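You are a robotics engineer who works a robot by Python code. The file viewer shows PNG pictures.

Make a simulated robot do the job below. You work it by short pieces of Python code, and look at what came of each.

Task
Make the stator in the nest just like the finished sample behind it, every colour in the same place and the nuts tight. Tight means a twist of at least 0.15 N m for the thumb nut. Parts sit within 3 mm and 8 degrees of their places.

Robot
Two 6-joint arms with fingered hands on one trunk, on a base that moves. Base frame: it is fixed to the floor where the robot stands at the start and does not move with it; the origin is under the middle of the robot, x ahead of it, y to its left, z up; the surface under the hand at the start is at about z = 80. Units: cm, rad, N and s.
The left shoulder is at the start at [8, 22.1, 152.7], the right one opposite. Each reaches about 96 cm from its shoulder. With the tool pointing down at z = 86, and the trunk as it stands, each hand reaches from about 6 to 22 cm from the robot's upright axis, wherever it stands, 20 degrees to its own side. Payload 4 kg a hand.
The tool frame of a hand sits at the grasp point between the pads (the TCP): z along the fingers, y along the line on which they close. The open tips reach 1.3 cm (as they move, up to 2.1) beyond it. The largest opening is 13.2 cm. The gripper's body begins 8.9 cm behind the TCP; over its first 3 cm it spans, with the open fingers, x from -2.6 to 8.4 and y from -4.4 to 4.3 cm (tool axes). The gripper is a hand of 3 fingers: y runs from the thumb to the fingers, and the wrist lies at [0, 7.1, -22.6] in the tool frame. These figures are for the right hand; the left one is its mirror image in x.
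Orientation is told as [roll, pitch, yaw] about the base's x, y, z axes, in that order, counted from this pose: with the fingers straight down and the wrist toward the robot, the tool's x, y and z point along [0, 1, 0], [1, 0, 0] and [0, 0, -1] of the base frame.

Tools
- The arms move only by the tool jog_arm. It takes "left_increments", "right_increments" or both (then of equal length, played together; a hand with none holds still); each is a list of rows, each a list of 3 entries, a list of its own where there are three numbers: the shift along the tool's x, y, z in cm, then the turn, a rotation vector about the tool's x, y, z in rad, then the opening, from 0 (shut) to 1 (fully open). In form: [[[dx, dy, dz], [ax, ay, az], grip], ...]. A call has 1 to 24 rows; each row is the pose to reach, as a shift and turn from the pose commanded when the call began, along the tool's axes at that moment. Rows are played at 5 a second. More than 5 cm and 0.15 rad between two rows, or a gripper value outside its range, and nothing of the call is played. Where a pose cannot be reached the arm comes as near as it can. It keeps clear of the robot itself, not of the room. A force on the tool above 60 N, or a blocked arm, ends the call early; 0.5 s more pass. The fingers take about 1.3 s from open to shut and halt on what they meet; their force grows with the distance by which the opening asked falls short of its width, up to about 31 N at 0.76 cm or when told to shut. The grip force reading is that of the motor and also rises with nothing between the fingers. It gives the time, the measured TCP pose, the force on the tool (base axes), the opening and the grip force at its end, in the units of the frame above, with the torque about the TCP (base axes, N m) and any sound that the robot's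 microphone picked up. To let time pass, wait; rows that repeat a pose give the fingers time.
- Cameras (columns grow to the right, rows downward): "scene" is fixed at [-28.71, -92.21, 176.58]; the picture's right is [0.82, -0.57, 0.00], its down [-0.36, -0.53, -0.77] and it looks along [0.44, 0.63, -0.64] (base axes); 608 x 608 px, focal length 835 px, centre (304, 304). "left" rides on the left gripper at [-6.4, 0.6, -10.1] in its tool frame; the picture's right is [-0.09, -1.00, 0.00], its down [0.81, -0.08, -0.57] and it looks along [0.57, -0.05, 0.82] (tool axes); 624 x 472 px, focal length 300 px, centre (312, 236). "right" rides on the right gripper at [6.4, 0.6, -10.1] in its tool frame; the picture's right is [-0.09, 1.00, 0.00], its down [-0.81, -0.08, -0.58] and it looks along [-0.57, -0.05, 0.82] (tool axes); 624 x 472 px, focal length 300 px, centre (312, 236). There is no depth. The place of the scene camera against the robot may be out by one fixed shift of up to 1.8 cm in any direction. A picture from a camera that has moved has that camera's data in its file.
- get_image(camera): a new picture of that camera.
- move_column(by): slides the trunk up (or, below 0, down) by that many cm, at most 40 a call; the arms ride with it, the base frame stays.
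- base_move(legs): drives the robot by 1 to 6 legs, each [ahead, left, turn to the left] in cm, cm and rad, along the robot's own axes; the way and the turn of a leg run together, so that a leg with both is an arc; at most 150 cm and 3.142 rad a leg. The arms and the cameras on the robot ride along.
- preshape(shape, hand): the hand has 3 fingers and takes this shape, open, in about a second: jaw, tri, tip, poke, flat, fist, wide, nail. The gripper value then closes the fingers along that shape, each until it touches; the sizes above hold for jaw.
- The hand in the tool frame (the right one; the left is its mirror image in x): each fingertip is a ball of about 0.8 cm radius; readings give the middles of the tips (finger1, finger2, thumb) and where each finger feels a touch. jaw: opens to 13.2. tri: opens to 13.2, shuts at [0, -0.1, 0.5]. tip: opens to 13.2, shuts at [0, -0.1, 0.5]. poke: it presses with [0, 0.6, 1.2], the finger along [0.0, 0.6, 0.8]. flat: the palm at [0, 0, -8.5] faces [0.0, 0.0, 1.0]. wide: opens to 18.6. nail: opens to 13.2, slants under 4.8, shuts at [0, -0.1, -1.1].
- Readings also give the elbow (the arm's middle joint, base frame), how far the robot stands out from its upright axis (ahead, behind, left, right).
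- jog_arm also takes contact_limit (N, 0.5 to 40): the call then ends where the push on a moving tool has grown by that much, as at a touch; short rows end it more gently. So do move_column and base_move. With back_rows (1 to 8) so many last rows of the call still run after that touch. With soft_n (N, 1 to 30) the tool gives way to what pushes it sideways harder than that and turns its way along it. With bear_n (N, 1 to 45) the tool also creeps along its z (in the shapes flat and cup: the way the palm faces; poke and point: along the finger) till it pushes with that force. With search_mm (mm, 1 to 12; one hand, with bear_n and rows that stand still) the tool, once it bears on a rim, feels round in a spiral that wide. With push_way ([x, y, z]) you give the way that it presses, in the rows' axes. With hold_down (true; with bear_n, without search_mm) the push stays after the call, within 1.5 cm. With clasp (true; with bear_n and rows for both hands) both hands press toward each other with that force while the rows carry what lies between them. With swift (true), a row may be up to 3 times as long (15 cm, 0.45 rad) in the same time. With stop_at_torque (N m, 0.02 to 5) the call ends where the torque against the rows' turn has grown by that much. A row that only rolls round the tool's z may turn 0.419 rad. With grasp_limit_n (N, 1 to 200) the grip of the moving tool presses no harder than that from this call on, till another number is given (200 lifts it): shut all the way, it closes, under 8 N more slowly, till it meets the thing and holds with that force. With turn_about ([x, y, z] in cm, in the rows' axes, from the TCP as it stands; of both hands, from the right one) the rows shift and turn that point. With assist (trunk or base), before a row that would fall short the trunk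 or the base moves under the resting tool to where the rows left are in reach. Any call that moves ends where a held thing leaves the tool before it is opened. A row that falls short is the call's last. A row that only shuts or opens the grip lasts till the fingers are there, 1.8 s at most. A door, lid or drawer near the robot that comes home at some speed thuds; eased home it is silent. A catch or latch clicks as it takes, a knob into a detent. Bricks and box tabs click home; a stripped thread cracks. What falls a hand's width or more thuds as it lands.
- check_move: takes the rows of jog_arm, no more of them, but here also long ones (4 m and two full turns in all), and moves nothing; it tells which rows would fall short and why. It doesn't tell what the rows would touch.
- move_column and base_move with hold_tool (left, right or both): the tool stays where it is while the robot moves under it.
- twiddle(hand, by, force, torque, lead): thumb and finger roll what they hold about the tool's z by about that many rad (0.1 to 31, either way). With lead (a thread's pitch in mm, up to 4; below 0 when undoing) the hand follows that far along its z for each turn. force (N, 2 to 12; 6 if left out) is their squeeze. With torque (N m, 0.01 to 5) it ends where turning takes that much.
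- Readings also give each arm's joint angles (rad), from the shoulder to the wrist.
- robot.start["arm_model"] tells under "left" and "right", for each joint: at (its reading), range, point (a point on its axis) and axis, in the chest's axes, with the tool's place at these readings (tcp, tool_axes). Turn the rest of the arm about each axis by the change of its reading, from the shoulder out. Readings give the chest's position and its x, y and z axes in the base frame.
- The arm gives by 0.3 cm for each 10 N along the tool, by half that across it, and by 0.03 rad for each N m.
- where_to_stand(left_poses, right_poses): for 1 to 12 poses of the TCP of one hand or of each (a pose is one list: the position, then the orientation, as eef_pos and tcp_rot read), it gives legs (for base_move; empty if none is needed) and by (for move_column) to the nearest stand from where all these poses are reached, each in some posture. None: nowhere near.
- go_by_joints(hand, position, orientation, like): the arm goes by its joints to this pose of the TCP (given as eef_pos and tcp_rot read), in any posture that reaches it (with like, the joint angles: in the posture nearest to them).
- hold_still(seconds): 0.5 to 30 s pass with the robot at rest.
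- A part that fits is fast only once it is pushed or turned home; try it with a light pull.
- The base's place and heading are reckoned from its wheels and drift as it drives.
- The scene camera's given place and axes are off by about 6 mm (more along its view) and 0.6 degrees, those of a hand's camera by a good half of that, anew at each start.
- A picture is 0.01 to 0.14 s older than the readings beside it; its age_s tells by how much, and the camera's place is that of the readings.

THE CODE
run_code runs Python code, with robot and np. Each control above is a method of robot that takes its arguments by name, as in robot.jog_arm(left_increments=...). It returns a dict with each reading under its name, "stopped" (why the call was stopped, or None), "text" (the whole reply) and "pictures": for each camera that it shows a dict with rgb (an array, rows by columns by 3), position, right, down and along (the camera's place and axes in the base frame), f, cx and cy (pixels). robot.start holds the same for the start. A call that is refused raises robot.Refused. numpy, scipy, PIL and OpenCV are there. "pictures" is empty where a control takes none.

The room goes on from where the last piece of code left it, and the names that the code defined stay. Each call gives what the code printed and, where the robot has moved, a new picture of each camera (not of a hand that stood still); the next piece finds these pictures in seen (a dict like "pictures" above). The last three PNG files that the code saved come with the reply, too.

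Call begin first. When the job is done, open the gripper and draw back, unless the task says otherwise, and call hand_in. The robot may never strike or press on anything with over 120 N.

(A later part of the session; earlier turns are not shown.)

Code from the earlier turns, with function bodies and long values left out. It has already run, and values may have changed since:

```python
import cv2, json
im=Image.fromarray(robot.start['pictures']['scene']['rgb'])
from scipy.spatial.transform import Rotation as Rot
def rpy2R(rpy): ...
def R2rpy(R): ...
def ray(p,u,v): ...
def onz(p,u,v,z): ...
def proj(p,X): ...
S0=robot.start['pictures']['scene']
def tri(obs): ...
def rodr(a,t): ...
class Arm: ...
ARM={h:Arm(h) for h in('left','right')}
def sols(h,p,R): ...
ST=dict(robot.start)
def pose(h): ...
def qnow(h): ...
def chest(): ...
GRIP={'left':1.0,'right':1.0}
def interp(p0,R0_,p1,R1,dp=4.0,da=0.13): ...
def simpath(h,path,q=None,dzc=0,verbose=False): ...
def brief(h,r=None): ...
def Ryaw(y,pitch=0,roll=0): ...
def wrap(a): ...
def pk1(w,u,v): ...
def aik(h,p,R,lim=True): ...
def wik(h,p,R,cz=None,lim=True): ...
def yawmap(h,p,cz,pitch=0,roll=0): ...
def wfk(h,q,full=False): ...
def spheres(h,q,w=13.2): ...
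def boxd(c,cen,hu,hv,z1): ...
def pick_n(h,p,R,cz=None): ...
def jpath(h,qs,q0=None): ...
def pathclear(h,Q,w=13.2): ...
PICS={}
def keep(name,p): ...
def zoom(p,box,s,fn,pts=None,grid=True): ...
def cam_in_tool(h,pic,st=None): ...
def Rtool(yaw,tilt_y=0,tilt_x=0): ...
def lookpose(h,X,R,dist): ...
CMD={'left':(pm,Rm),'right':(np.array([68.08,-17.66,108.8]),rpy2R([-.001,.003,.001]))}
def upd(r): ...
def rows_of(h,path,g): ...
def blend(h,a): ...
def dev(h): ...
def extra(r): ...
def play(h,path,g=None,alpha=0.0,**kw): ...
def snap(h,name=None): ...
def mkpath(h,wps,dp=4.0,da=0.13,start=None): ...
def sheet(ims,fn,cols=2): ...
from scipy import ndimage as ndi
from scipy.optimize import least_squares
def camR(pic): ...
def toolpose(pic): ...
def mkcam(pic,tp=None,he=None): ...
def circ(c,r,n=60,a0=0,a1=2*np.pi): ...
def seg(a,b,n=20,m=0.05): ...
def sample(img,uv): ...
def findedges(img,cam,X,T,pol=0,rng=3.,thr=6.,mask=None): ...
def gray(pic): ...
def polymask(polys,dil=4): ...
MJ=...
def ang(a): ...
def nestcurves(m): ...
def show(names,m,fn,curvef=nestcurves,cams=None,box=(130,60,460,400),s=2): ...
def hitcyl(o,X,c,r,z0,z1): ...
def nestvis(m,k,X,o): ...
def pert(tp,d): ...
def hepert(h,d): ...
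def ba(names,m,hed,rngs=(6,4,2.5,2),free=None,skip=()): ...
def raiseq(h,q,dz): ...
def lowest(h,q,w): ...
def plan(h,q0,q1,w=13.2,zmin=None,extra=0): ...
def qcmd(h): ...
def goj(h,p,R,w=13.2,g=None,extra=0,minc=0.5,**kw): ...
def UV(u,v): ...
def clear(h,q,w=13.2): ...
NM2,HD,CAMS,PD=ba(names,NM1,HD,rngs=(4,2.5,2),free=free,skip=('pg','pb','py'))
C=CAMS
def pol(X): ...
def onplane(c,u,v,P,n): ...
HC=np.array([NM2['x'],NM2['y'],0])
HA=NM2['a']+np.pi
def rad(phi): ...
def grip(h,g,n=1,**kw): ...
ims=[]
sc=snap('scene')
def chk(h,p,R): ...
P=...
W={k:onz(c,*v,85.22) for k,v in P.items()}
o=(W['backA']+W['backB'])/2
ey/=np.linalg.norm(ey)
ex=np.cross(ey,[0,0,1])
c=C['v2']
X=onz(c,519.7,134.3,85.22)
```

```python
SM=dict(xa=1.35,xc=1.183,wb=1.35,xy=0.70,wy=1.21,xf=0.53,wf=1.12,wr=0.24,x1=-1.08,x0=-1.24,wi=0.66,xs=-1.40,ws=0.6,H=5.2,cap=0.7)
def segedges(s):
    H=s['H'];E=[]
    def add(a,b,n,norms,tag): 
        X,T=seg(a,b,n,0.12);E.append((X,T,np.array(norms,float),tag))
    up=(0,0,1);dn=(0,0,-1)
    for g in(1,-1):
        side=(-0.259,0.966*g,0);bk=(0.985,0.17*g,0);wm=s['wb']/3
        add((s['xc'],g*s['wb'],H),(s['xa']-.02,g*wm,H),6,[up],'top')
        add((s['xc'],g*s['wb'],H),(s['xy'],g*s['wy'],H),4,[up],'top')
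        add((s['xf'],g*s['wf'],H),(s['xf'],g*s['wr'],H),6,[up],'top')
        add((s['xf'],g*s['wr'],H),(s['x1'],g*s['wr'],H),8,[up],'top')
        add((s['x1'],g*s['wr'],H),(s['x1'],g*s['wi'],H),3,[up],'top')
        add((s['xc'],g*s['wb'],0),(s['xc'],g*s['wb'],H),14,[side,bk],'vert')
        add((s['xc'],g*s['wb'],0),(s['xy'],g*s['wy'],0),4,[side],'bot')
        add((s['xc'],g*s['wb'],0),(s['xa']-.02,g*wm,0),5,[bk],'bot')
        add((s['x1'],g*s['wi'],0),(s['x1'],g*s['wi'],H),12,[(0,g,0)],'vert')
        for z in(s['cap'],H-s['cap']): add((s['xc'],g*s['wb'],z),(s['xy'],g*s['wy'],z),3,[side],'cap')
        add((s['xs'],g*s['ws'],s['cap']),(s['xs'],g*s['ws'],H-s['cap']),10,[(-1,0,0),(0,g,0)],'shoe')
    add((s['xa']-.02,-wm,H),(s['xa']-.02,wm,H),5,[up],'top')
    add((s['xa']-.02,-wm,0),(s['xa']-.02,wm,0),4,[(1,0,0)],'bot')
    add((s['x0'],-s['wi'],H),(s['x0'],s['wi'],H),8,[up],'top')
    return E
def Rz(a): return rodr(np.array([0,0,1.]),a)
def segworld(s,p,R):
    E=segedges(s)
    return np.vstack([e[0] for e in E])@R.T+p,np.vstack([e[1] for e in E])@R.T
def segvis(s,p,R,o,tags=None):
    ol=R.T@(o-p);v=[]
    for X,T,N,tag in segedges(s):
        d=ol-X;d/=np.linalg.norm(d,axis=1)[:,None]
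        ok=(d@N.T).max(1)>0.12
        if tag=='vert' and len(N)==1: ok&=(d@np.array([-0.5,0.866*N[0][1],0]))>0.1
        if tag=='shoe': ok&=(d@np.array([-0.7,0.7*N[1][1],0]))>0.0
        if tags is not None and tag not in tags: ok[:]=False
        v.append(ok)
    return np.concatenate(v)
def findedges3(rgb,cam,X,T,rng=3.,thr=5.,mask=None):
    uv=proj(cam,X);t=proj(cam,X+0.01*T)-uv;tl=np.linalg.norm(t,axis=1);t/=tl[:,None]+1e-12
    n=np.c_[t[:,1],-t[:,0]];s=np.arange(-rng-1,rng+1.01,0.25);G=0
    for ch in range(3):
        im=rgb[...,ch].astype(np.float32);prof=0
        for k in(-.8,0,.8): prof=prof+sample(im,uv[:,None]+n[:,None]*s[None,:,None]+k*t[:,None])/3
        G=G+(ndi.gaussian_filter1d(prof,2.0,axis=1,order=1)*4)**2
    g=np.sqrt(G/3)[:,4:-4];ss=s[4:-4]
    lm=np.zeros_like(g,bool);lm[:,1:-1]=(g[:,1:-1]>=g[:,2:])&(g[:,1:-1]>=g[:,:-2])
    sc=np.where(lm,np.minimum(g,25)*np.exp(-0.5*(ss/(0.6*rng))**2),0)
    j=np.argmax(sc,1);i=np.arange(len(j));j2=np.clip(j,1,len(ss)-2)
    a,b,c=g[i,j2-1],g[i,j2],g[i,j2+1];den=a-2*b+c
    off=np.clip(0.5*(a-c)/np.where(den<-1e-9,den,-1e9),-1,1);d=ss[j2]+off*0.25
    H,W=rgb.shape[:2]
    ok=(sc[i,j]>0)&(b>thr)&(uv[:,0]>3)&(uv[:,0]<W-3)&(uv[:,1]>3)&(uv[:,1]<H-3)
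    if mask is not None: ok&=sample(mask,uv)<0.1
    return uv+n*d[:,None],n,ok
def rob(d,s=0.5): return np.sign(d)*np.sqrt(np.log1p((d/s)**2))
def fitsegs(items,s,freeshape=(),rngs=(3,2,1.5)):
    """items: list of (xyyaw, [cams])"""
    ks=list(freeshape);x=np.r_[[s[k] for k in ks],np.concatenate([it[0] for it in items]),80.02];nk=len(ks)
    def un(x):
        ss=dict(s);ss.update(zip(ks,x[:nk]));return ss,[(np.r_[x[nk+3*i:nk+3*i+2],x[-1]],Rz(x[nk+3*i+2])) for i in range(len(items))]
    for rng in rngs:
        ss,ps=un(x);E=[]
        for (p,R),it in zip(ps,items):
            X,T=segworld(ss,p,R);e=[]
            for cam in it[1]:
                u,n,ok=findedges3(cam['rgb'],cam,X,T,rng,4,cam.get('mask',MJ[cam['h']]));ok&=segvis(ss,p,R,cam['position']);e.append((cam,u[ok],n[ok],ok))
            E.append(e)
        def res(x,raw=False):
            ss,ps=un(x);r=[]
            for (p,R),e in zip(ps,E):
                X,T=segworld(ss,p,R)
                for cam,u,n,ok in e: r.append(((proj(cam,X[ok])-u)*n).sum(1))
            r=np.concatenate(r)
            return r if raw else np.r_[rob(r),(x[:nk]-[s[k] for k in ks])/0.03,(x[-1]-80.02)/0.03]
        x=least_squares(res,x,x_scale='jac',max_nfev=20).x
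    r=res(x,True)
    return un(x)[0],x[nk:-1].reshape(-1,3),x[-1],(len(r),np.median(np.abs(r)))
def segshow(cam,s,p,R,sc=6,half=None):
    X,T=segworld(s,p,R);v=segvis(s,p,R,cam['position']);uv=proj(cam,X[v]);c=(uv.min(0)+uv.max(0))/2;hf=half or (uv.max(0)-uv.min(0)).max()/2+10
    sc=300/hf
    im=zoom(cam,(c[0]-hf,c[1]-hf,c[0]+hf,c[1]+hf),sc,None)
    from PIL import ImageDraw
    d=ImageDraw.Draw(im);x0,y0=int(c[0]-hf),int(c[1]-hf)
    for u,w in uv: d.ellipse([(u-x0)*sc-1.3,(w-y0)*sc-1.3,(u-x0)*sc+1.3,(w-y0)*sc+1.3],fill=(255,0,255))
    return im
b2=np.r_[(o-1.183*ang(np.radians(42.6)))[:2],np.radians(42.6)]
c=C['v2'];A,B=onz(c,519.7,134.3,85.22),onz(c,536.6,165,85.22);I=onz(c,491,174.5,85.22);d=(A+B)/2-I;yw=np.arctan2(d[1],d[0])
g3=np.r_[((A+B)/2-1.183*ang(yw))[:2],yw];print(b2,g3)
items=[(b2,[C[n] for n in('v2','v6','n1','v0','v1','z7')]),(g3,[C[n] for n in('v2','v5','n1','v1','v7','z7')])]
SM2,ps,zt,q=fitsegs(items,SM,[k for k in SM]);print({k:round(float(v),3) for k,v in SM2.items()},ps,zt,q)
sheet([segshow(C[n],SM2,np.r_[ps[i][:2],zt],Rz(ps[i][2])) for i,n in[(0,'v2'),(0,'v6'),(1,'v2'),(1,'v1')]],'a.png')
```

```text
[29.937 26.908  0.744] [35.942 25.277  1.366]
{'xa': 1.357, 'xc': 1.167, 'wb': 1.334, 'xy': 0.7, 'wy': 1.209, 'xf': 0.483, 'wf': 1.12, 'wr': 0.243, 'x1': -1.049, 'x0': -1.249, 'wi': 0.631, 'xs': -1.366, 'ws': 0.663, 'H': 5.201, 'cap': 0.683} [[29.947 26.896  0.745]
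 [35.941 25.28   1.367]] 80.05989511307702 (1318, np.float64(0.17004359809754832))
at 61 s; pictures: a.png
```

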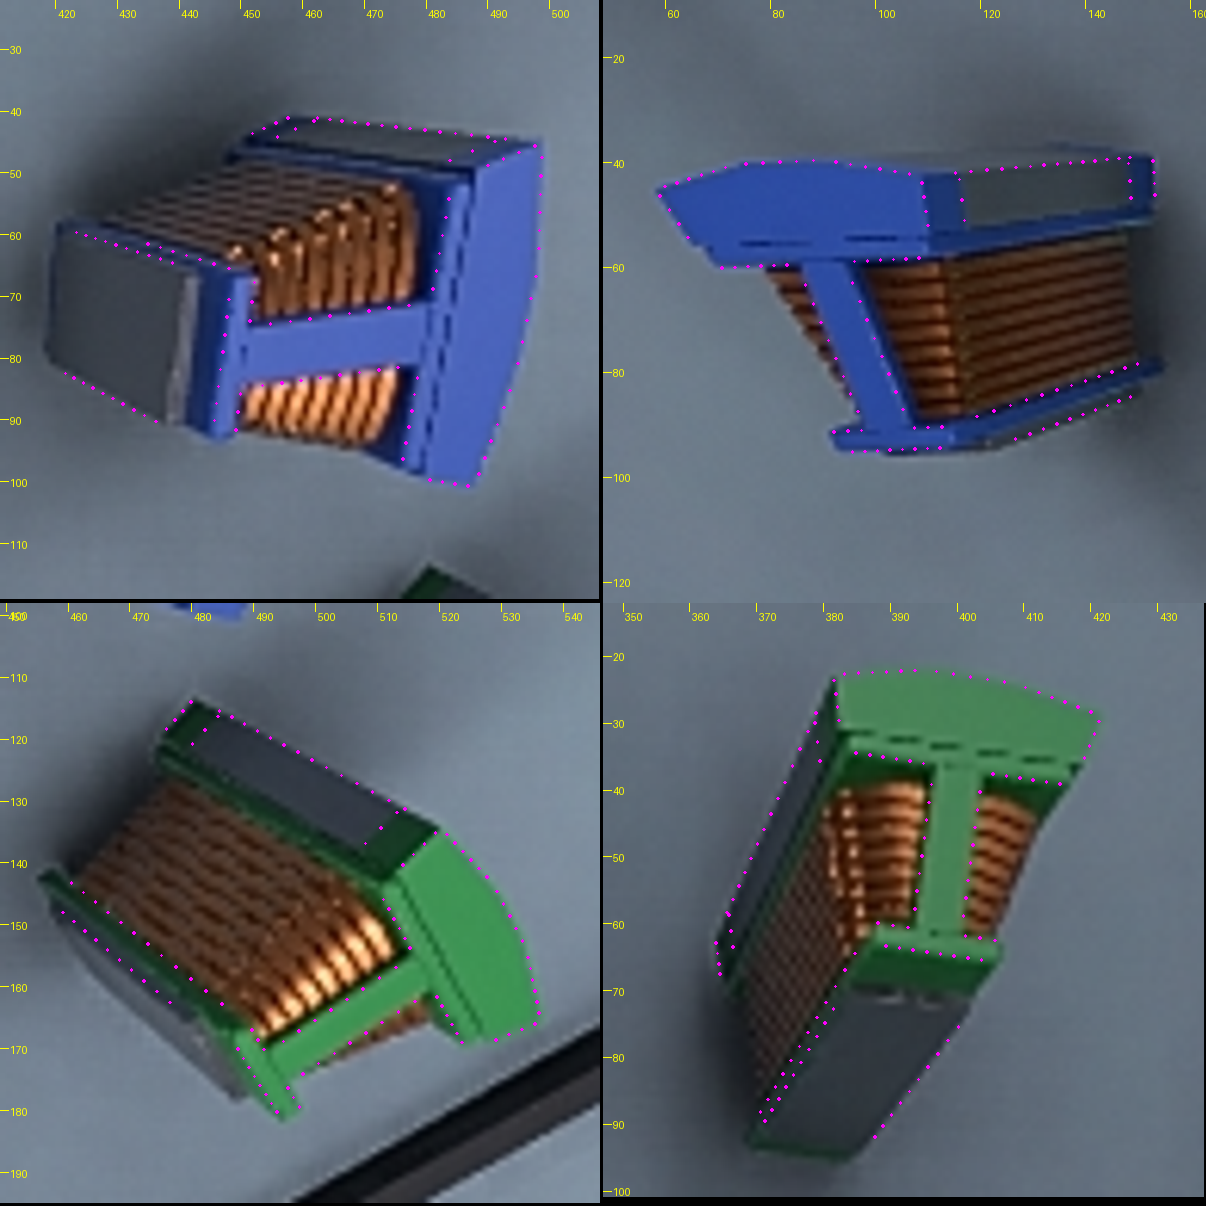

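```python
SM=SM2;ZT=80.05
def toolcam(h,rgb=None): return mkcam(dict(h=h,rgb=rgb),(np.zeros(3),np.eye(3)))
tc=toolcam('left');ex_=np.array([1.,0,0])
for nm,uv,x in[('DIP .2',(205,186),-2.1),('PIP .2',(98,240),-2.25),('thIP .2',(394,262),0),('thMP .2',(491,295),-1.15),('DIP .35',(177,186),-2.1),('PIP .35',(86,240),-2.25),('thIP .35',(418,256),0),('thMP .35',(512,301),-1.15),('DIP nail',(178,1139-944),-2.1),('PIP nail',(52,1189-944),-2.25),('DIP open',(80,184),-2.1),('PIP open',(42,250),-2.25)]:
    print(nm,onplane(tc,*uv,ex_*x,ex_))
def colscore(rgb,col):
    r,g,b=[rgb[...,i].astype(np.float32) for i in range(3)]
    s={'B':b-np.maximum(r,g)*1.0-15,'G':g-np.maximum(r,b),'Y':np.minimum(g-b-15,(g-0.62*r)*4)}[col]
    return np.clip(s/{'B':70,'G':45,'Y':70}[col],0,1)
def rectify(cam,img,c,z,half,res):
    g=np.arange(-half,half+1e-6,res);X,Y=np.meshgrid(g+c[0],g+c[1])
    uv=proj(cam,np.stack([X,Y,0*X+z],-1))
    return cv2.remap(img,(uv[...,0]-.5).astype(np.float32),(uv[...,1]-.5).astype(np.float32),cv2.INTER_LINEAR),g
def toppoly(s):
    h=[(s['xa'],s['wb']/3),(s['xc'],s['wb']),(s['xy'],s['wy']),(s['xf'],s['wf']),(s['xf'],s['wr']),(s['x1'],s['wr']),(s['x1'],s['wi']),(s['x0'],s['wi'])]
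    return np.array(h+[(x,-y) for x,y in h[::-1]])
def detect(cam,col,c,half=4.0,z=None):
    z=ZT+SM['H'] if z is None else z;res=0.06
    im,g=rectify(cam,colscore(cam['rgb'],col),c,z,half,res);best=(-1,)
    P=toppoly(SM);n=33
    for a in np.radians(np.arange(0,360,4)):
        t=np.zeros((2*n+1,2*n+1),np.uint8);Q=P@Rz(a)[:2,:2].T/res+n
        cv2.fillPoly(t,[np.round(Q*16).astype(np.int32)],255,cv2.LINE_AA,4)
        m=cv2.matchTemplate(im,t.astype(np.float32)/255,cv2.TM_CCOEFF_NORMED);m[~np.isfinite(m)]=0
        _,v,_,l=cv2.minMaxLoc(m)
        if v>best[0]: best=(v,c[0]+g[l[0]+n],c[1]+g[l[1]+n],wrap(a))
    return np.array(best[1:]),best[0]
PICS['s1']['usecmd']=False
for k in('l0','r0'):
    h='left' if k=='l0' else 'right';p=dict(robot.start['pictures'][h]);p['h']=h;p['tcp']=(np.array(robot.start[h+'_eef_pos']),rpy2R(robot.start[h+'_tcp_rot']));PICS[k]=p
SC=dict(S0);SC['h']='scene'
TEETH={}
for k,col,c,ns in[('g1','G',(26,43),['scene']),('g2','G',(30,36),['n1','z7','v0','scene']),('b1','B',(39.4,41.3),['z7','scene']),('y4','Y',(65,18),['l0','samp1']),('g4','G',(69.7,-1),['scene']),('b3','B',(24.6,-4.5),['v4','v6','scene']),('b4','B',(12.3,-23),['scene']),('y1','Y',(60,-11.6),['r0','scene']),('y2','Y',(40.6,-26.3),['r0','scene']),('y3','Y',(51.1,-33.7),['r0','scene']),('b2','B',(30,27),['scene']),('g3','G',(36,25),['scene'])]:
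    for n in ns:
        cam=SC if n=='scene' else CAMS.get(n) or mkcam(PICS[n])
        x,v=detect(cam,col,c,4.5);print(k,n,x[:2],round(np.degrees(x[2])),round(v,2))
```

```text
DIP .2 [-2.1    3.513 -1.419]
PIP .2 [-2.25   4.85  -4.734]
thIP .2 [ 0.    -2.996 -1.88 ]
thMP .2 [-1.15  -4.762 -4.413]
DIP .35 [-2.1    4.32  -1.583]
PIP .35 [-2.25   5.086 -4.766]
thIP .35 [ 0.    -4.001 -1.418]
thMP .35 [-1.15  -5.247 -4.581]
DIP nail [-2.1    4.086 -2.145]
PIP nail [-2.25   5.625 -5.02 ]
DIP open [-2.1    6.971 -1.987]
PIP open [-2.25   5.698 -5.202]
g1 scene [26.36 43.42] -96 0.77
g2 n1 [30.06 35.7 ] 4 0.9
g2 z7 [30.06 35.7 ] 4 0.91
g2 v0 [30.  35.7] 0 0.9
g2 scene [29.94 35.58] 0 0.83
b1 z7 [41.74 43.7 ] 36 1.0
b1 scene [39.7  41.36] -160 0.8
y4 l0 [65.18 17.58] -68 0.95
y4 samp1 [65.18 17.64] -72 0.9
g4 scene [69.58 -0.7 ] -124 0.79
b3 v4 [25.26 -4.32] 84 0.89
b3 v6 [25.2  -4.32] 84 0.9
b3 scene [25.08 -4.38] 84 0.83
b4 scene [ 12.96 -22.7 ] -160 0.89
y1 r0 [ 59.88 -11.06] 20 0.98
y1 scene [ 59.64 -11.3 ] 16 0.78
y2 r0 [ 40.96 -25.94] 164 0.82
y2 scene [ 40.66 -26.06] 168 0.87
y3 r0 [ 51.4  -32.86] 144 0.89
y3 scene [ 51.04 -33.16] 144 0.85
b2 scene [29.82 26.82] 40 0.81
g3 scene [35.76 24.94] 80 0.81
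at 61 s; pictures: none, as the robot has not moved
```

```python
TEETH={'g1':('G',26.4,43.4,-96),'g2':('G',30.06,35.7,3),'g3':('G',35.94,25.28,78.3),'g4':('G',69.7,-.6,-124),'b1':('B',39.8,41.4,-160),'b2':('B',29.95,26.9,42.7),'b3':('B',25.23,-4.32,84),'b4':('B',13.1,-22.6,-160),'y1':('Y',59.85,-11.1,20),'y2':('Y',40.9,-25.95,165),'y3':('Y',51.3,-32.95,144),'y4':('Y',65.18,17.6,-70)}
_clear0=clear
def clear(h,q,w=13.2):
    m=_clear0(h,q,w);c,Cc=chest();e=ARM[h].fk(q,True)[2][2]
    m['body']=np.hypot(max(e[0]+7.4,0),max(abs(e[1])-8.5,0))-9.3
    return m
def capsmask(h,caps,dil=2):
    tc=toolcam(h);m=np.zeros((472,624),np.uint8)
    for a,b,r0,r1 in caps:
        for t in np.linspace(0,1,14):
            X=np.array(a)*(1-t)+np.array(b)*t;d=X-tc['position'];z=d@tc['along']
            if z<1.5: continue
            u=proj(tc,X);rr=tc['f']*(r0*(1-t)+r1*t)*np.linalg.norm(d)/z**2
            if np.abs(u).max()<3000: cv2.circle(m,(int(u[0]),int(u[1])),int(rr+dil),1,-1)
    return m.astype(float)
def fingermask(h,tips):
    caps=[]
    for i in(0,1):
        x=1.2*np.sign(tips[i][0]);y,z=tips[i][1:]
        dip=(x,y+np.interp(y,[1,2.05,3,7.4],[1.5,1.46,1.32,-.43])+(0.5 if z<-.3 else 0),np.interp(y,[2,3,7.4],[-1.42,-1.58,-2])-(.7 if z<-.3 else 0))
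        pip=(x,np.interp(y,[1,2,3,7.4],[4.5,4.85,5.1,5.7])+(0.75 if z<-.3 else 0),np.interp(y,[2,7.4],[-4.73,-5.2]))
        caps+=[((x,y,z),dip,.82,1.0),(dip,pip,1.05,1.2),(pip,(x,3.2,-9),1.25,1.3)]
    y,z=tips[2][1:]
    ip=(0,y-np.interp(-y,[1,3,7.4],[1.2,1.1,-.3])-(.6 if z<-.3 else 0),-1.6-(.6 if z<-.3 else 0));mp=(0,-np.interp(-y,[1,2.1,3.1,7.4],[4.3,4.76,5.25,6.2])-(.7 if z<-.3 else 0),-4.5)
    caps+=[((0,y,z),ip,.82,1.0),(ip,mp,1.05,1.3),(mp,(0,-3.5,-9),1.4,1.5)]
    return capsmask(h,caps)
def view(h,name=None):
    p=snap(h,name);p['mask']=fingermask(h,p['tips']);cam=mkcam(p);cam['mask']=p['mask'];return p,cam
def movel(h,p,R=None,g=None,dp=2.0,da=0.12,**kw):
    R=CMD[h][1] if R is None else R
    return play(h,mkpath(h,[(p,R)],dp,da),g,**kw)
def yawof(R): return np.degrees(np.arctan2(R[1,1],R[0,1]))
def seetooth(h,k,name=None,half=3.2):
    col,x,y,a=TEETH[k];p,cam=view(h,name)
    x0,v=detect(cam,col,(x,y),half)
    _,ps,zt,q=fitsegs([(x0,[cam])],SM);xx=ps[0]
    TEETH[k]=(col,xx[0],xx[1],np.degrees(xx[2]))
    tp=toolpose(p);print(k,'at',xx[:2],round(np.degrees(xx[2]),1),'score',round(v,2),q,'zt',round(zt,2),'in tool',tp[1].T@(np.r_[xx[:2],ZT+SM['H']]-tp[0]),'dyaw',round(np.degrees(wrap(xx[2]-np.radians(yawof(tp[1])))),2))
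    return p,cam,segshow(cam,SM,np.r_[xx[:2],zt],Rz(xx[2]))
h='left';k='b2';col,x,y,a=TEETH[k]
print(chk(h,np.array([x,y,90.]),Rtool(a)))
goj(h,np.array([x,y,90.5]),Rtool(a),g=0.4,minc=-1);print(dev(h))
p,cam,im=seetooth(h,k,'b2_hover')
rgb=p['rgb'].copy();rgb[p['mask']>0]//=2
sheet([im,rgb],'a.png')
```

```text
no ik
Traceback (most recent call last):
  File "code32", line 43, in <module>
    goj(h,np.array([x,y,90.5]),Rtool(a),g=0.4,minc=-1);print(dev(h))
    ~~~^^^^^^^^^^^^^^^^^^^^^^^^^^^^^^^^^^^^^^^^^^^^^^^
  File "code21", line 22, in goj
    q1=pick_n(h,p,R);assert q1 is not None,'no ik'
                            ^^^^^^^^^^^^^^
AssertionError: no ik
at 61 s; pictures: none, as the robot has not moved
```

```python
def okq(h,q,m=0.02):
    a=ARM[h]
    if q is None or np.any(q<a.rng[:,0]+m) or np.any(q>a.rng[:,1]-m) or q[2]<0.25: return False
    e=a.fk(q,True)[2][2]
    return np.hypot(max(e[0]+7.4,0),max(abs(e[1])-8.5,0))>9.6
def zrange(h,x,y,a,zs,cz=None,dx=(0,0)):
    return ''.join('n' if okq(h,pick_n(h,(x-dx[0],y-dx[1],z),Rtool(a),cz)) else '.' for z in zs)
zs=np.arange(84.5,95,1)
print('z',zs)
for k,(col,x,y,a) in TEETH.items():
    print('%s %5.0f'%(k,a),' | '.join(' '.join(zrange(h,x,y,a,zs,cz) for cz in(158.38,150,140)) for h in('left','right')))
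PCOL={0:'G',30:'G',60:'B',90:'B',120:'Y',150:'Y',180:'G',210:'G',240:'B',270:'B',300:'Y',330:'Y'}
zs=np.arange(87.5,96,1);print('z',zs)
for ph,col in PCOL.items():
    P=HC+rad(ph)*4.2;a=np.degrees(wrap(HA+np.radians(ph)))
    print('%3d %s %5.0f'%(ph,col,a),' | '.join(zrange(h,P[0],P[1],a,zs) for h in('left','right')),'   base -8:',' | '.join(zrange(h,P[0],P[1],a,zs,dx=(-8,0)) for h in('left','right')))
```

```text
z [84.5 85.5 86.5 87.5 88.5 89.5 90.5 91.5 92.5 93.5 94.5]
g1   -96 nnnnnnnn... ........... .....nnnnnn | ........... .....nnnnnn nnnnnnnnnnn
g2     3 nnn........ ........... ........... | ........... ........... ...nnnnnnnn
g3    78 nnnnnnnnnnn nnnnnn..... ........... | ........... ......nn... ...........
g4  -124 ........... ........... ..nnnnnnnnn | ........... ....nnnnnnn nnnnnnnnnnn
b1  -160 nnnnnnnnnnn nnnnnnnnnnn nnnnnnnnnnn | ........... ........... .....nnnnnn
b2    43 nnn........ ........... ........... | ........... ....nn..... ...........
b3    84 nnnnnnnnnnn nnnnnnnnnnn nnnnnnnnnnn | nnnn....... ........... ...........
b4  -160 nnnnnnnnnnn nnnnnnnnnnn nn......... | ........... ........... ...........
y1    20 ........... ........... .....nnnn.. | ........... ....nn..... ...........
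y2   165 ...nnnnnnnn nnnnnnnnnnn nnnnnnnnnnn | nnnnnnnnnnn nnnnnnnnnnn nnnnnnnnnn.
y3   144 ........... .........nn nnnnnnnnnnn | nnnnnnnnnnn nnnnnnnnnnn nnnnnnnnnnn
y4   -70 ........... .....nnnnnn nnnnnn..... | ........... ........... ...........
z [87.5 88.5 89.5 90.5 91.5 92.5 93.5 94.5 95.5]
  0 G   165 nnnnnnnnn | nnnnnnnnn    base -8: nnnnnnnnn | nnnnnnnnn
 30 G  -165 nnnnnnnnn | nnnnnnnnn    base -8: nnnnnnnnn | nnnnnnnnn
 60 B  -135 nnnnnnnnn | nnnnnnnnn    base -8: nnnnnnnnn | .........
 90 B  -105 nnnnnnnnn | nnnnnnnnn    base -8: nnnnnnnnn | nnnnnnnnn
120 Y   -75 nn....... | nnnnnnnnn    base -8: nnnn..... | nnnnnnnnn
150 Y   -45 ......... | nnnnnnnnn    base -8: ......... | nnnnnnnnn
180 G   -15 ......... | nnnnnnnnn    base -8: ......... | nnnnnnnnn
210 G    15 n........ | nnnnn....    base -8: n........ | .nnnnnn..
240 B    45 nnnnnnnn. | nnn......    base -8: nnnnnnn.. | ...nnn...
270 B    75 nnnnnnnnn | nnn......    base -8: nnnnnnnnn | ..nnnnn..
300 Y   105 nnnnnnnnn | nnnnnn...    base -8: nnnnnnnnn | nnnnnnnnn
330 Y   135 nnnnnnnnn | nnnnnnnnn    base -8: nnnnnnnnn | nnnnnnnnn
at 61 s; pictures: none, as the robot has not moved
```

```python
def feas(h,p,R,maxd=25,m=0.03):
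    if okq(h,pick_n(h,p,R),m): return R
    so=[q for q in wik(h,p,R,lim=False) if q[4]<0]
    assert so,'out of reach'
    ax=chest()[1]@ARM[h].fk(so[0],True)[3][4]
    for d in np.arange(0.5,maxd,0.5):
        R2=rodr(ax,np.radians(d))@R
        if okq(h,pick_n(h,p,R2),m): return R2
    raise Exception(('not feasible',so))
def tiltof(R): return np.degrees(np.arccos(np.clip(-R[2,2],-1,1)))
def movef(h,p,R,g=None,dp=1.5,**kw):
    """straight line, leaning the tool only where the wrist needs it"""
    p0=CMD[h][0];p=np.array(p,float);n=int(max(1,np.ceil(np.linalg.norm(p-p0)/dp)))
    wps=[(p0+(p-p0)*k/n,None) for k in range(1,n+1)];wps=[(a,feas(h,a,R)) for a,_ in wps]
    return play(h,mkpath(h,wps,4,.12),g,**kw)
P=np.array([x,y,90.5]);R=feas(h,P,Rtool(a));print(tiltof(R),chk(h,P,R))
goj(h,P,R,g=0.4,minc=-1);print(dev(h))
p,cam,im=seetooth(h,k,'b2_hover')
rgb=p['rgb'].copy();rgb[p['mask']>0]//=2
sheet([im,rgb],'a.png')
```

```text
0.0 ('every row is in reach', array([ 28.662,  22.31 , 126.978]))
[ 0.024  0.112  0.168 -0.065 -0.001  0.298]
y4 at [65.299 17.632] -69.8 score 0.95 (109, np.float64(0.16139006413251375)) zt 80.01 in tool [-0.041 -0.034  5.397] dyaw 154.38
at 65 s; pictures: scene, left, a.png
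```

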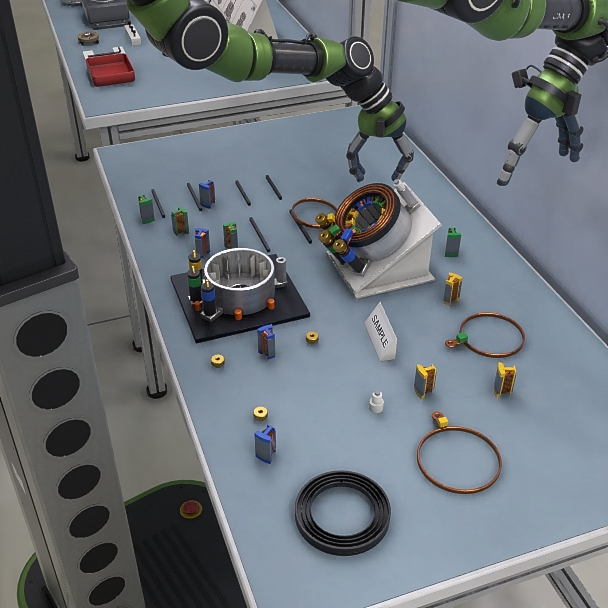

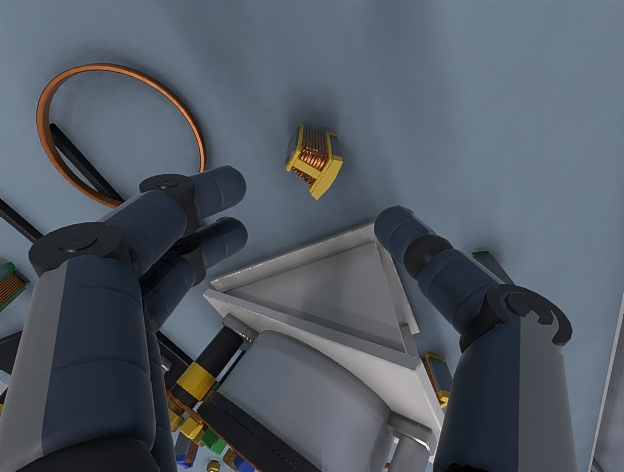

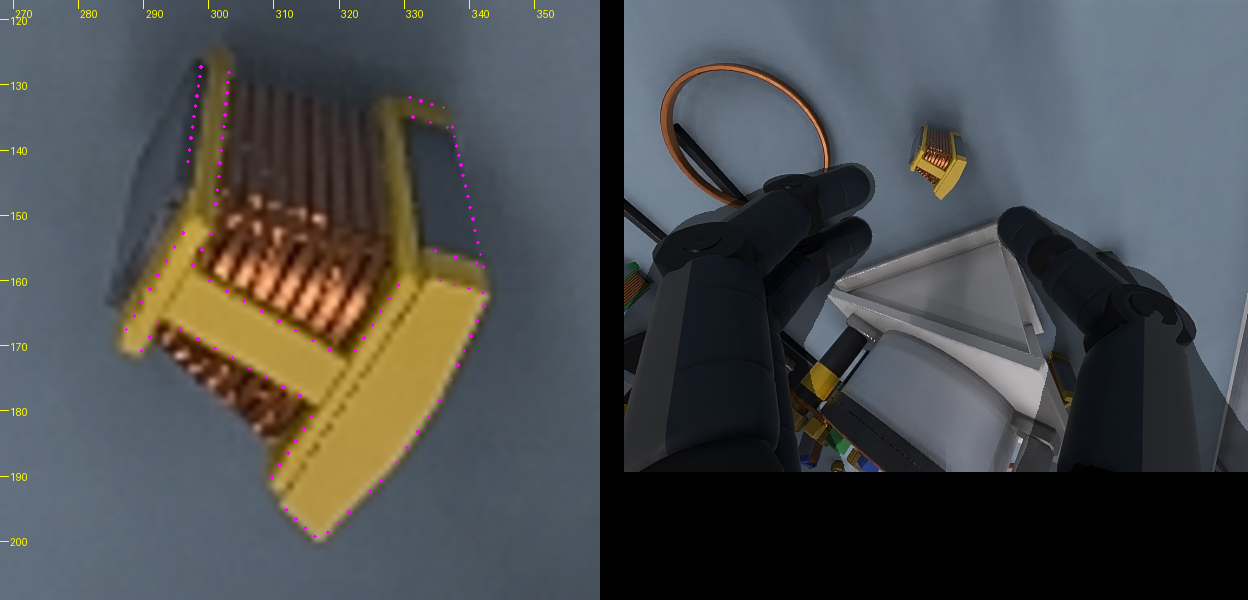

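```python
def hover(h,k,z=90.5,g=0.4,minc=-1):
    col,x,y,a=TEETH[k];P=np.array([x,y,z]);R=feas(h,P,Rtool(a))
    goj(h,P,R,g=g,minc=minc,w=g*13.2,extra=1);print('tilt',round(tiltof(R),1),'dev',dev(h))
    return seetooth(h,k,k+'_hover')
movel('left',CMD['left'][0]+[0,2,5])
p,cam,im=hover('left','b2')
im.save('a.png')
```

```text
tilt 6.7 dev [ 0.096  0.128  0.312 -0.138  0.016 -0.006]
b2 at [29.871 26.726] 43.1 score 0.94 (108, np.float64(0.16960591828412178)) zt 80.01 in tool [ 0.208 -0.871  5.432] dyaw -1.76
at 71 s; pictures: scene, left, a.png
```

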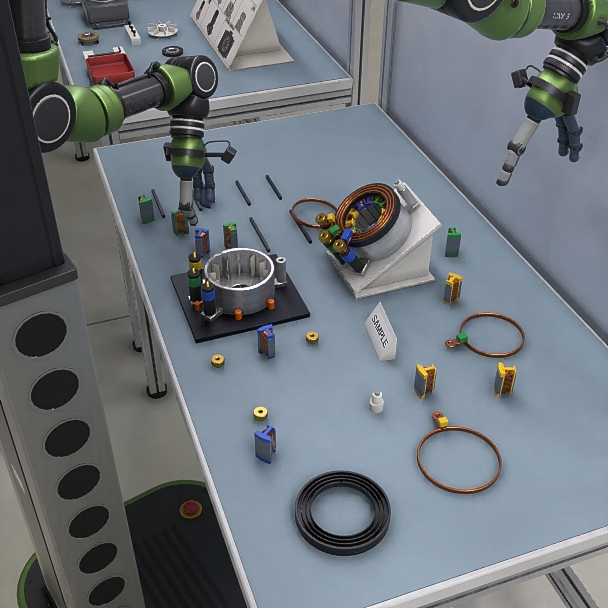

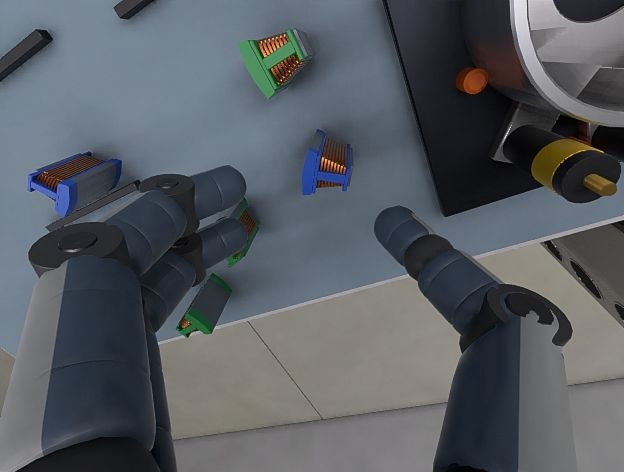

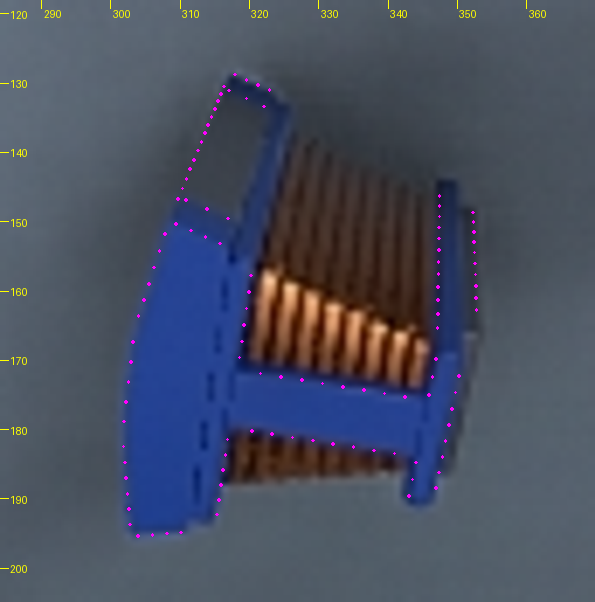

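```python
GD=0.9   # ball centres this far under the tooth's top
def tocmd(h,tp,p,R):
    """command that takes the tool from its seen pose tp to (p,R)"""
    pc,Rc=CMD[h]
    return pc+(np.array(p)-tp[0]),R@tp[1].T@Rc
def approach(h,k,pic,dz,g=0.4):
    col,x,y,a=TEETH[k];R=Rtool(a)
    P=np.array([x,y,ZT+SM['H']-GD+0.47+dz])-0.03*R[:,1]
    pc,Rc=tocmd(h,toolpose(pic),P,R)
    movef(h,pc,Rc,g,dp=1.0,contact_limit=5)
    return seetooth(h,k,k+'_near',2.6)
p,cam,im1=approach('left','b2',p,1.8)
print(tiltof(CMD['left'][1]))
p,cam,im2=approach('left','b2',p,0)
sheet([im1,im2],'a.png');brief('left')
```

```text
b2 at [29.859 26.763] 43.1 score 0.93 (107, np.float64(0.22394860170569025)) zt 80.01 in tool [0.036 0.108 1.268] dyaw -0.37
0.12189401604925801
b2 at [29.894 26.663] 43.7 score 0.91 (113, np.float64(0.29831593692951924)) zt 80.07 in tool [-0.09  -0.099 -0.423] dyaw 0.68
left t 74.3 pos [29.98, 26.89, 84.85] rpy [ 0.1  0.2 43. ] F [-0.1, -0.6, 0.8] M [0.0, -0.01, -0.02] w 5.23 gf 0.0 stop None
at 74 s; pictures: scene, left, a.png
```

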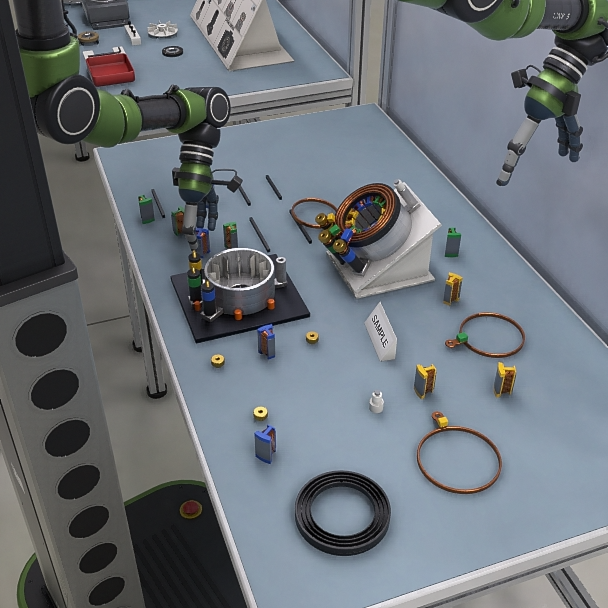

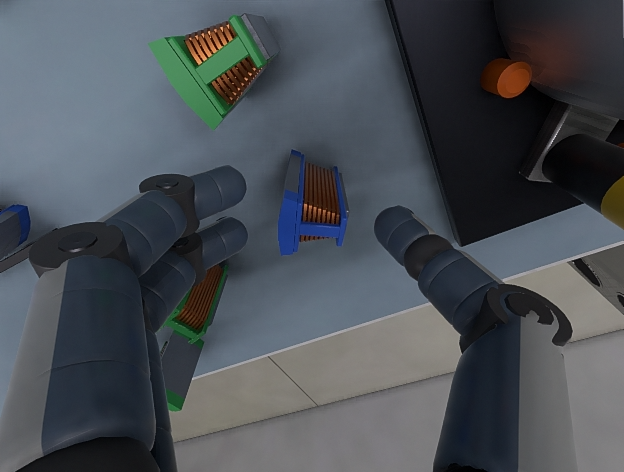

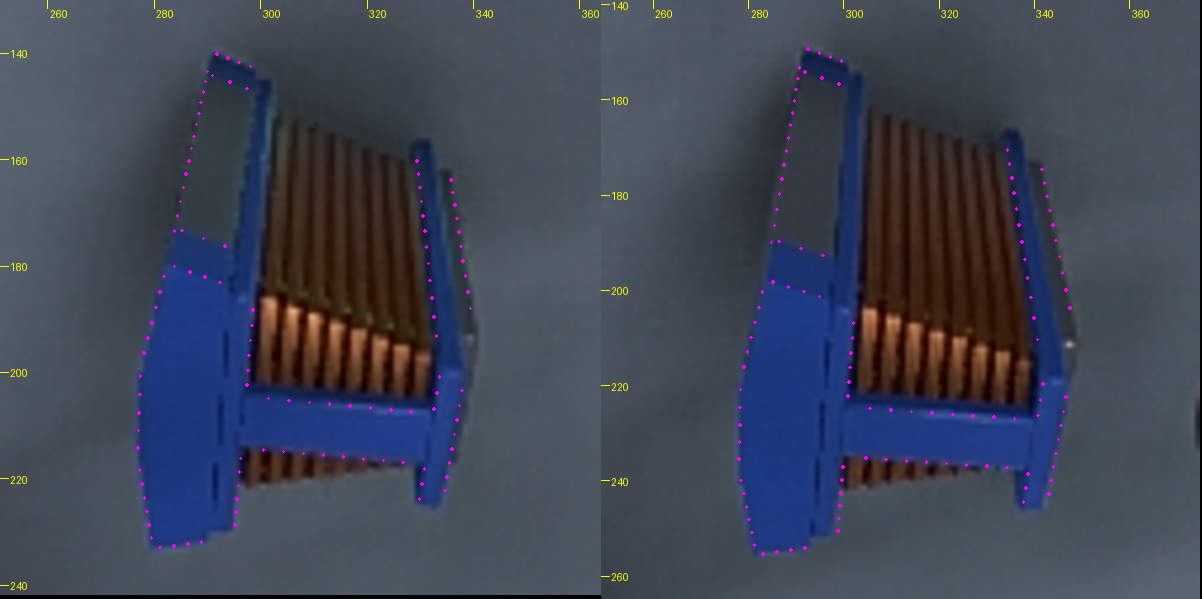

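```python
RS0=np.array([[0,1,0],[1,0,0],[0,0,-1.]])  # tooth axes in the tool frame when gripped upright
def inhand(h,pic,p0,R0_,sp=(.15,.15,.08),sr=(.03,.03,.05),rngs=(5,3,2,1.5),tags=None,zvis=None):
    """pose of the tooth's top centre and axes in the tool frame"""
    cam=toolcam(h,pic['rgb']);x=np.zeros(6);Hh=np.array([0,0,SM['H']])
    def un(x): R=Rot.from_rotvec(x[3:]).as_matrix()@R0_;return p0+x[:3]-R@Hh,R
    for rng in rngs:
        p,R=un(x);X,T=segworld(SM,p,R);u,n,ok=findedges3(pic['rgb'],cam,X,T,rng,3.5,pic['mask']);ok&=segvis(SM,p,R,cam['position'],tags)
        if zvis is not None: ok&=((X-p)@R[:,2])>zvis
        def res(x,raw=False):
            X,T=segworld(SM,*un(x));r=((proj(cam,X[ok])-u[ok])*n[ok]).sum(1)
            return r if raw else np.r_[rob(r,0.25*rng),x[:3]/sp,x[3:]/sr]
        x=least_squares(res,x,x_scale=[1,1,1,.3,.3,.3],max_nfev=20).x
    r=res(x,True);p,R=un(x)
    top=p+R@Hh
    print('in hand: top',top,'bottom',p,'rot',np.degrees(Rot.from_matrix(R@RS0.T).as_rotvec()),'n',len(r),'med',round(np.median(np.abs(r)),2))
    return top,R,segshow(cam,SM,p,R)
top,RS,im0=inhand('left',p,np.array([-.09,-.1,-.42]),RS0)
r=grip('left',0.0,grasp_limit_n=12);brief('left');print(ST['left_fingertips'],[l for l in r['text'].split('\n') if 'touch' in l])
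p,cam=view('left','b2_grip');top,RS,im1=inhand('left',p,top,RS)
sheet([im0,im1],'a.png');print(r['text'])
```

```text
in hand: top [-0.112 -0.098 -0.478] bottom [-0.11  -0.08   4.724] rot [-0.194  0.019 -0.696] n 113 med 0.23
left t 76.2 pos [29.97, 26.9, 84.81] rpy [ 0.1  0.1 43. ] F [0.8, 0.3, 0.3] M [0.01, 0.0, 0.03] w 2.3 gf 12.4 stop None
[[-1.16, 2.03, 0.47], [1.14, 2.02, 0.49], [-0.03, -1.85, 0.27]] ['left_touch: [[-1.11, 1.4, 0.46], [1.05, 1.44, 0.46], [0.03, -1.15, 0.41]]']
in hand: top [-0.059  0.011 -0.507] bottom [-0.136  0.03   4.694] rot [-0.204 -0.85  -0.716] n 58 med 0.22
t: 76.2
left_eef_pos: [29.97, 26.9, 84.81]
left_tcp_rot: [0.001, 0.002, 0.75]
left_wrist_force: [0.8, 0.3, 0.3]
left_mean force: [0.07, -0.14, 0.16]
left_moment: [0.01, 0.0, 0.03]
left_grip_width: 2.3
left_grip_force: 12.4
left_shape: jaw
left_fingertips: [[-1.16, 2.03, 0.47], [1.14, 2.02, 0.49], [-0.03, -1.85, 0.27]]
left_touch: [[-1.11, 1.4, 0.46], [1.05, 1.44, 0.46], [0.03, -1.15, 0.41]]
left_joint angles: [0.344, -0.183, 0.0, 1.466, 0.274, -1.929, 0.415]
left_elbow: [4.84, 20.92, 120.79]
right_eef_pos: [68.04, -17.71, 108.84]
right_tcp_rot: [-0.001, 0.004, 0.001]
right_wrist_force: [-0.9, -0.8, -0.1]
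right_mean force: [0.25, -0.16, -0.05]
right_moment: [-0.03, 0.01, 0.0]
right_grip_width: 13.18
right_grip_force: 0.1
right_shape: jaw
right_fingertips: [[1.19, 7.41, 0.41], [-1.19, 7.42, 0.44], [-0.02, -7.47, 0.36]]
right_joint angles: [-0.066, 1.077, 0.0, 0.236, 0.047, -2.011, 0.07]
right_elbow: [42.51, -19.97, 143.81]
left joints allow a turn about the tool's z of: [3.491, -1.745]
trunk travel left (down, up): [-83.8, 0.2]
robot x, y, heading: [0.28, 0.17, -0.001]
stands out: [80.8, 29.0, 37.6, 29.7]
chest position: [0.39, -0.04, 158.49]
chest axes: [[1.0, 0.0, -0.0027], [0.0, 1.0, -0.0003], [0.0027, 0.0003, 1.0]]
at 76 s; pictures: scene, left, a.png
```

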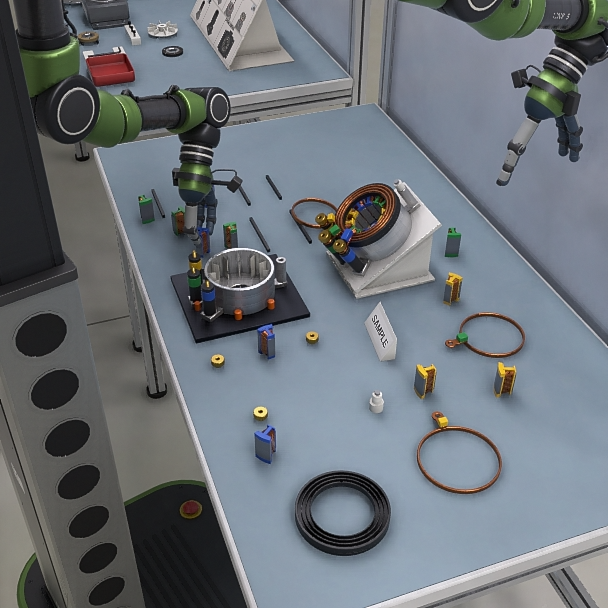

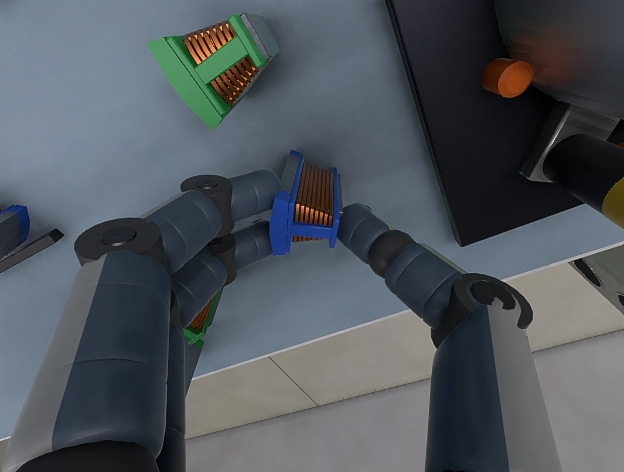

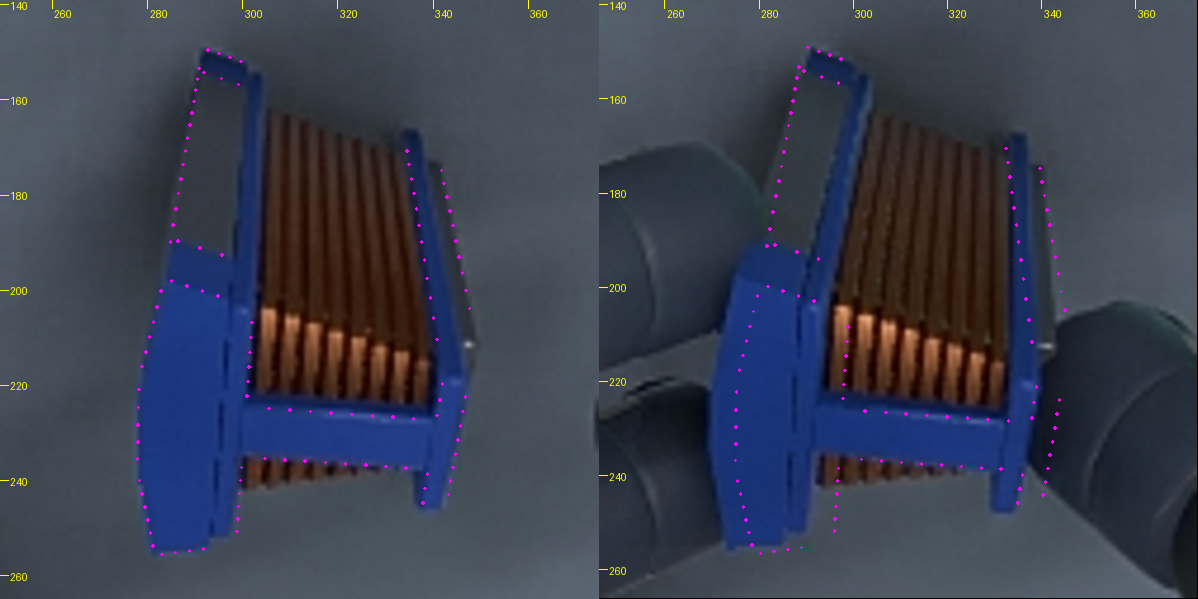

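```python
def inhand(h,pic,col,z0=-0.45,sp=(.15,.15,.08),sr=(.04,.04,.05),zvis=None,init=None,quiet=False):
    """pose of the tooth's top centre and axes in the tool frame"""
    cam=toolcam(h,pic['rgb']);Hh=np.array([0,0,SM['H']])
    if init is None:
        res_=0.03;im,g=rectify(cam,colscore(pic['rgb'],col),(0,0.1),z0,2.8,res_);n=62;best=(-1,)
        for a in np.radians(np.arange(-10,10.1,2)):
            R=Rz(a)@RS0;t=np.zeros((2*n+1,2*n+1),np.uint8);Q=toppoly(SM)@R[:2,:2].T/res_+n
            cv2.fillPoly(t,[np.round(Q*16).astype(np.int32)],255,cv2.LINE_AA,4)
            m=cv2.matchTemplate(im,t.astype(np.float32)/255,cv2.TM_CCOEFF_NORMED);_,v,_,l=cv2.minMaxLoc(m)
            if v>best[0]: best=(v,np.array([g[l[0]+n],0.1+g[l[1]+n],z0]),R)
        p0,R0_=best[1:];starts=[(a,b) for a in(-.06,-.03,0,.03,.06) for b in(-.05,0,.05)]
    else: p0,R0_=init;starts=[(0,0),(.02,0),(-.02,0),(0,.03),(0,-.03)]
    def un(x): R=Rot.from_rotvec(x[3:]).as_matrix()@R0_;return p0+x[:3]-R@Hh,R
    E=segedges(SM);X0=np.vstack([e[0] for e in E]);T0=np.vstack([e[1] for e in E]);out=[]
    vis=segvis(SM,*un(np.zeros(6)),cam['position'])
    if zvis is not None: vis&=X0[:,2]>zvis
    X0=X0[vis];T0=T0[vis];rgb=pic['rgb']
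    for st in starts:
        x=np.r_[0,0,0,st,0.]
        for rng in(3,2,1.5):
            p,R=un(x);u,n,ok=findedges3(rgb,cam,X0@R.T+p,T0@R.T,rng,3.0)
            def res(x,raw=False):
                p,R=un(x);r=((proj(cam,X0[ok]@R.T+p)-u[ok])*n[ok]).sum(1)
                return r if raw else np.r_[rob(r,0.25*rng),x[:3]/sp,x[3:]/sr]
            x=least_squares(res,x,x_scale=[1,1,1,.3,.3,.3],max_nfev=10).x
        r=res(x,True);out.append((np.exp(-0.5*(r/0.4)**2).sum(),x,len(r),np.median(np.abs(r))))
    sc,x,nn,med=max(out,key=lambda o:o[0]);p,R=un(x);top=p+R@Hh
    if not quiet: print('in hand: top',top,'bottom',p,'rot',np.degrees(Rot.from_matrix(R@RS0.T).as_rotvec()),'score %.0f/%d med %.2f'%(sc,len(X0),med))
    return top,R,segshow(cam,SM,p,R)
top,RS,im0=inhand('left',PICS['b2_grip'],'B')
grip('left',0.3)
p,cam=view('left');top,RS,im1=inhand('left',p,'B')
def centre(h,top,RS,ty=0.22):
    pc,Rc=CMD[h];da=Rot.from_matrix(RS@RS0.T).as_rotvec()[2]
    movel(h,pc+Rc@np.array([top[0],top[1]-ty,0]),Rc@Rz(da))
centre('left',top,RS)
p,cam=view('left');top,RS,im2=inhand('left',p,'B')
r=grip('left',0.0,grasp_limit_n=12);brief('left');print(ST['left_fingertips'],ST['left_touch'])
p,cam=view('left','b2_grip2');top,RS,im3=inhand('left',p,'B')
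sheet([im0,im1,im2,im3],'a.png')
```

```text
in hand: top [-0.119  0.215 -0.586] bottom [-0.113 -0.06   4.608] rot [ 3.034  0.075 -0.35 ] score 77/113 med 0.24
in hand: top [-0.123 -0.063 -0.498] bottom [-0.118 -0.035  4.703] rot [-0.309  0.055 -0.423] score 83/113 med 0.22
in hand: top [-0.073  0.33  -0.525] bottom [-0.033  0.345  4.676] rot [-0.164  0.441  0.059] score 82/113 med 0.21
left t 79.5 pos [29.61, 26.53, 84.75] rpy [-0.3  0.2 43.4] F [0.1, 0.6, 0.1] M [0.0, 0.0, -0.01] w 2.38 gf 12.1 stop None
[[-1.23, 1.93, 0.6], [1.22, 1.96, 0.51], [-0.01, -1.88, 0.37]] [[-1.18, 1.26, 0.53], [1.14, 1.26, 0.45], [-0.06, -1.32, 0.27]]
in hand: top [-0.006  0.102 -0.571] bottom [-0.056  0.063  4.63 ] rot [ 0.423 -0.545  0.118] score 75/113 med 0.27
at 80 s; pictures: scene, left, a.png
```

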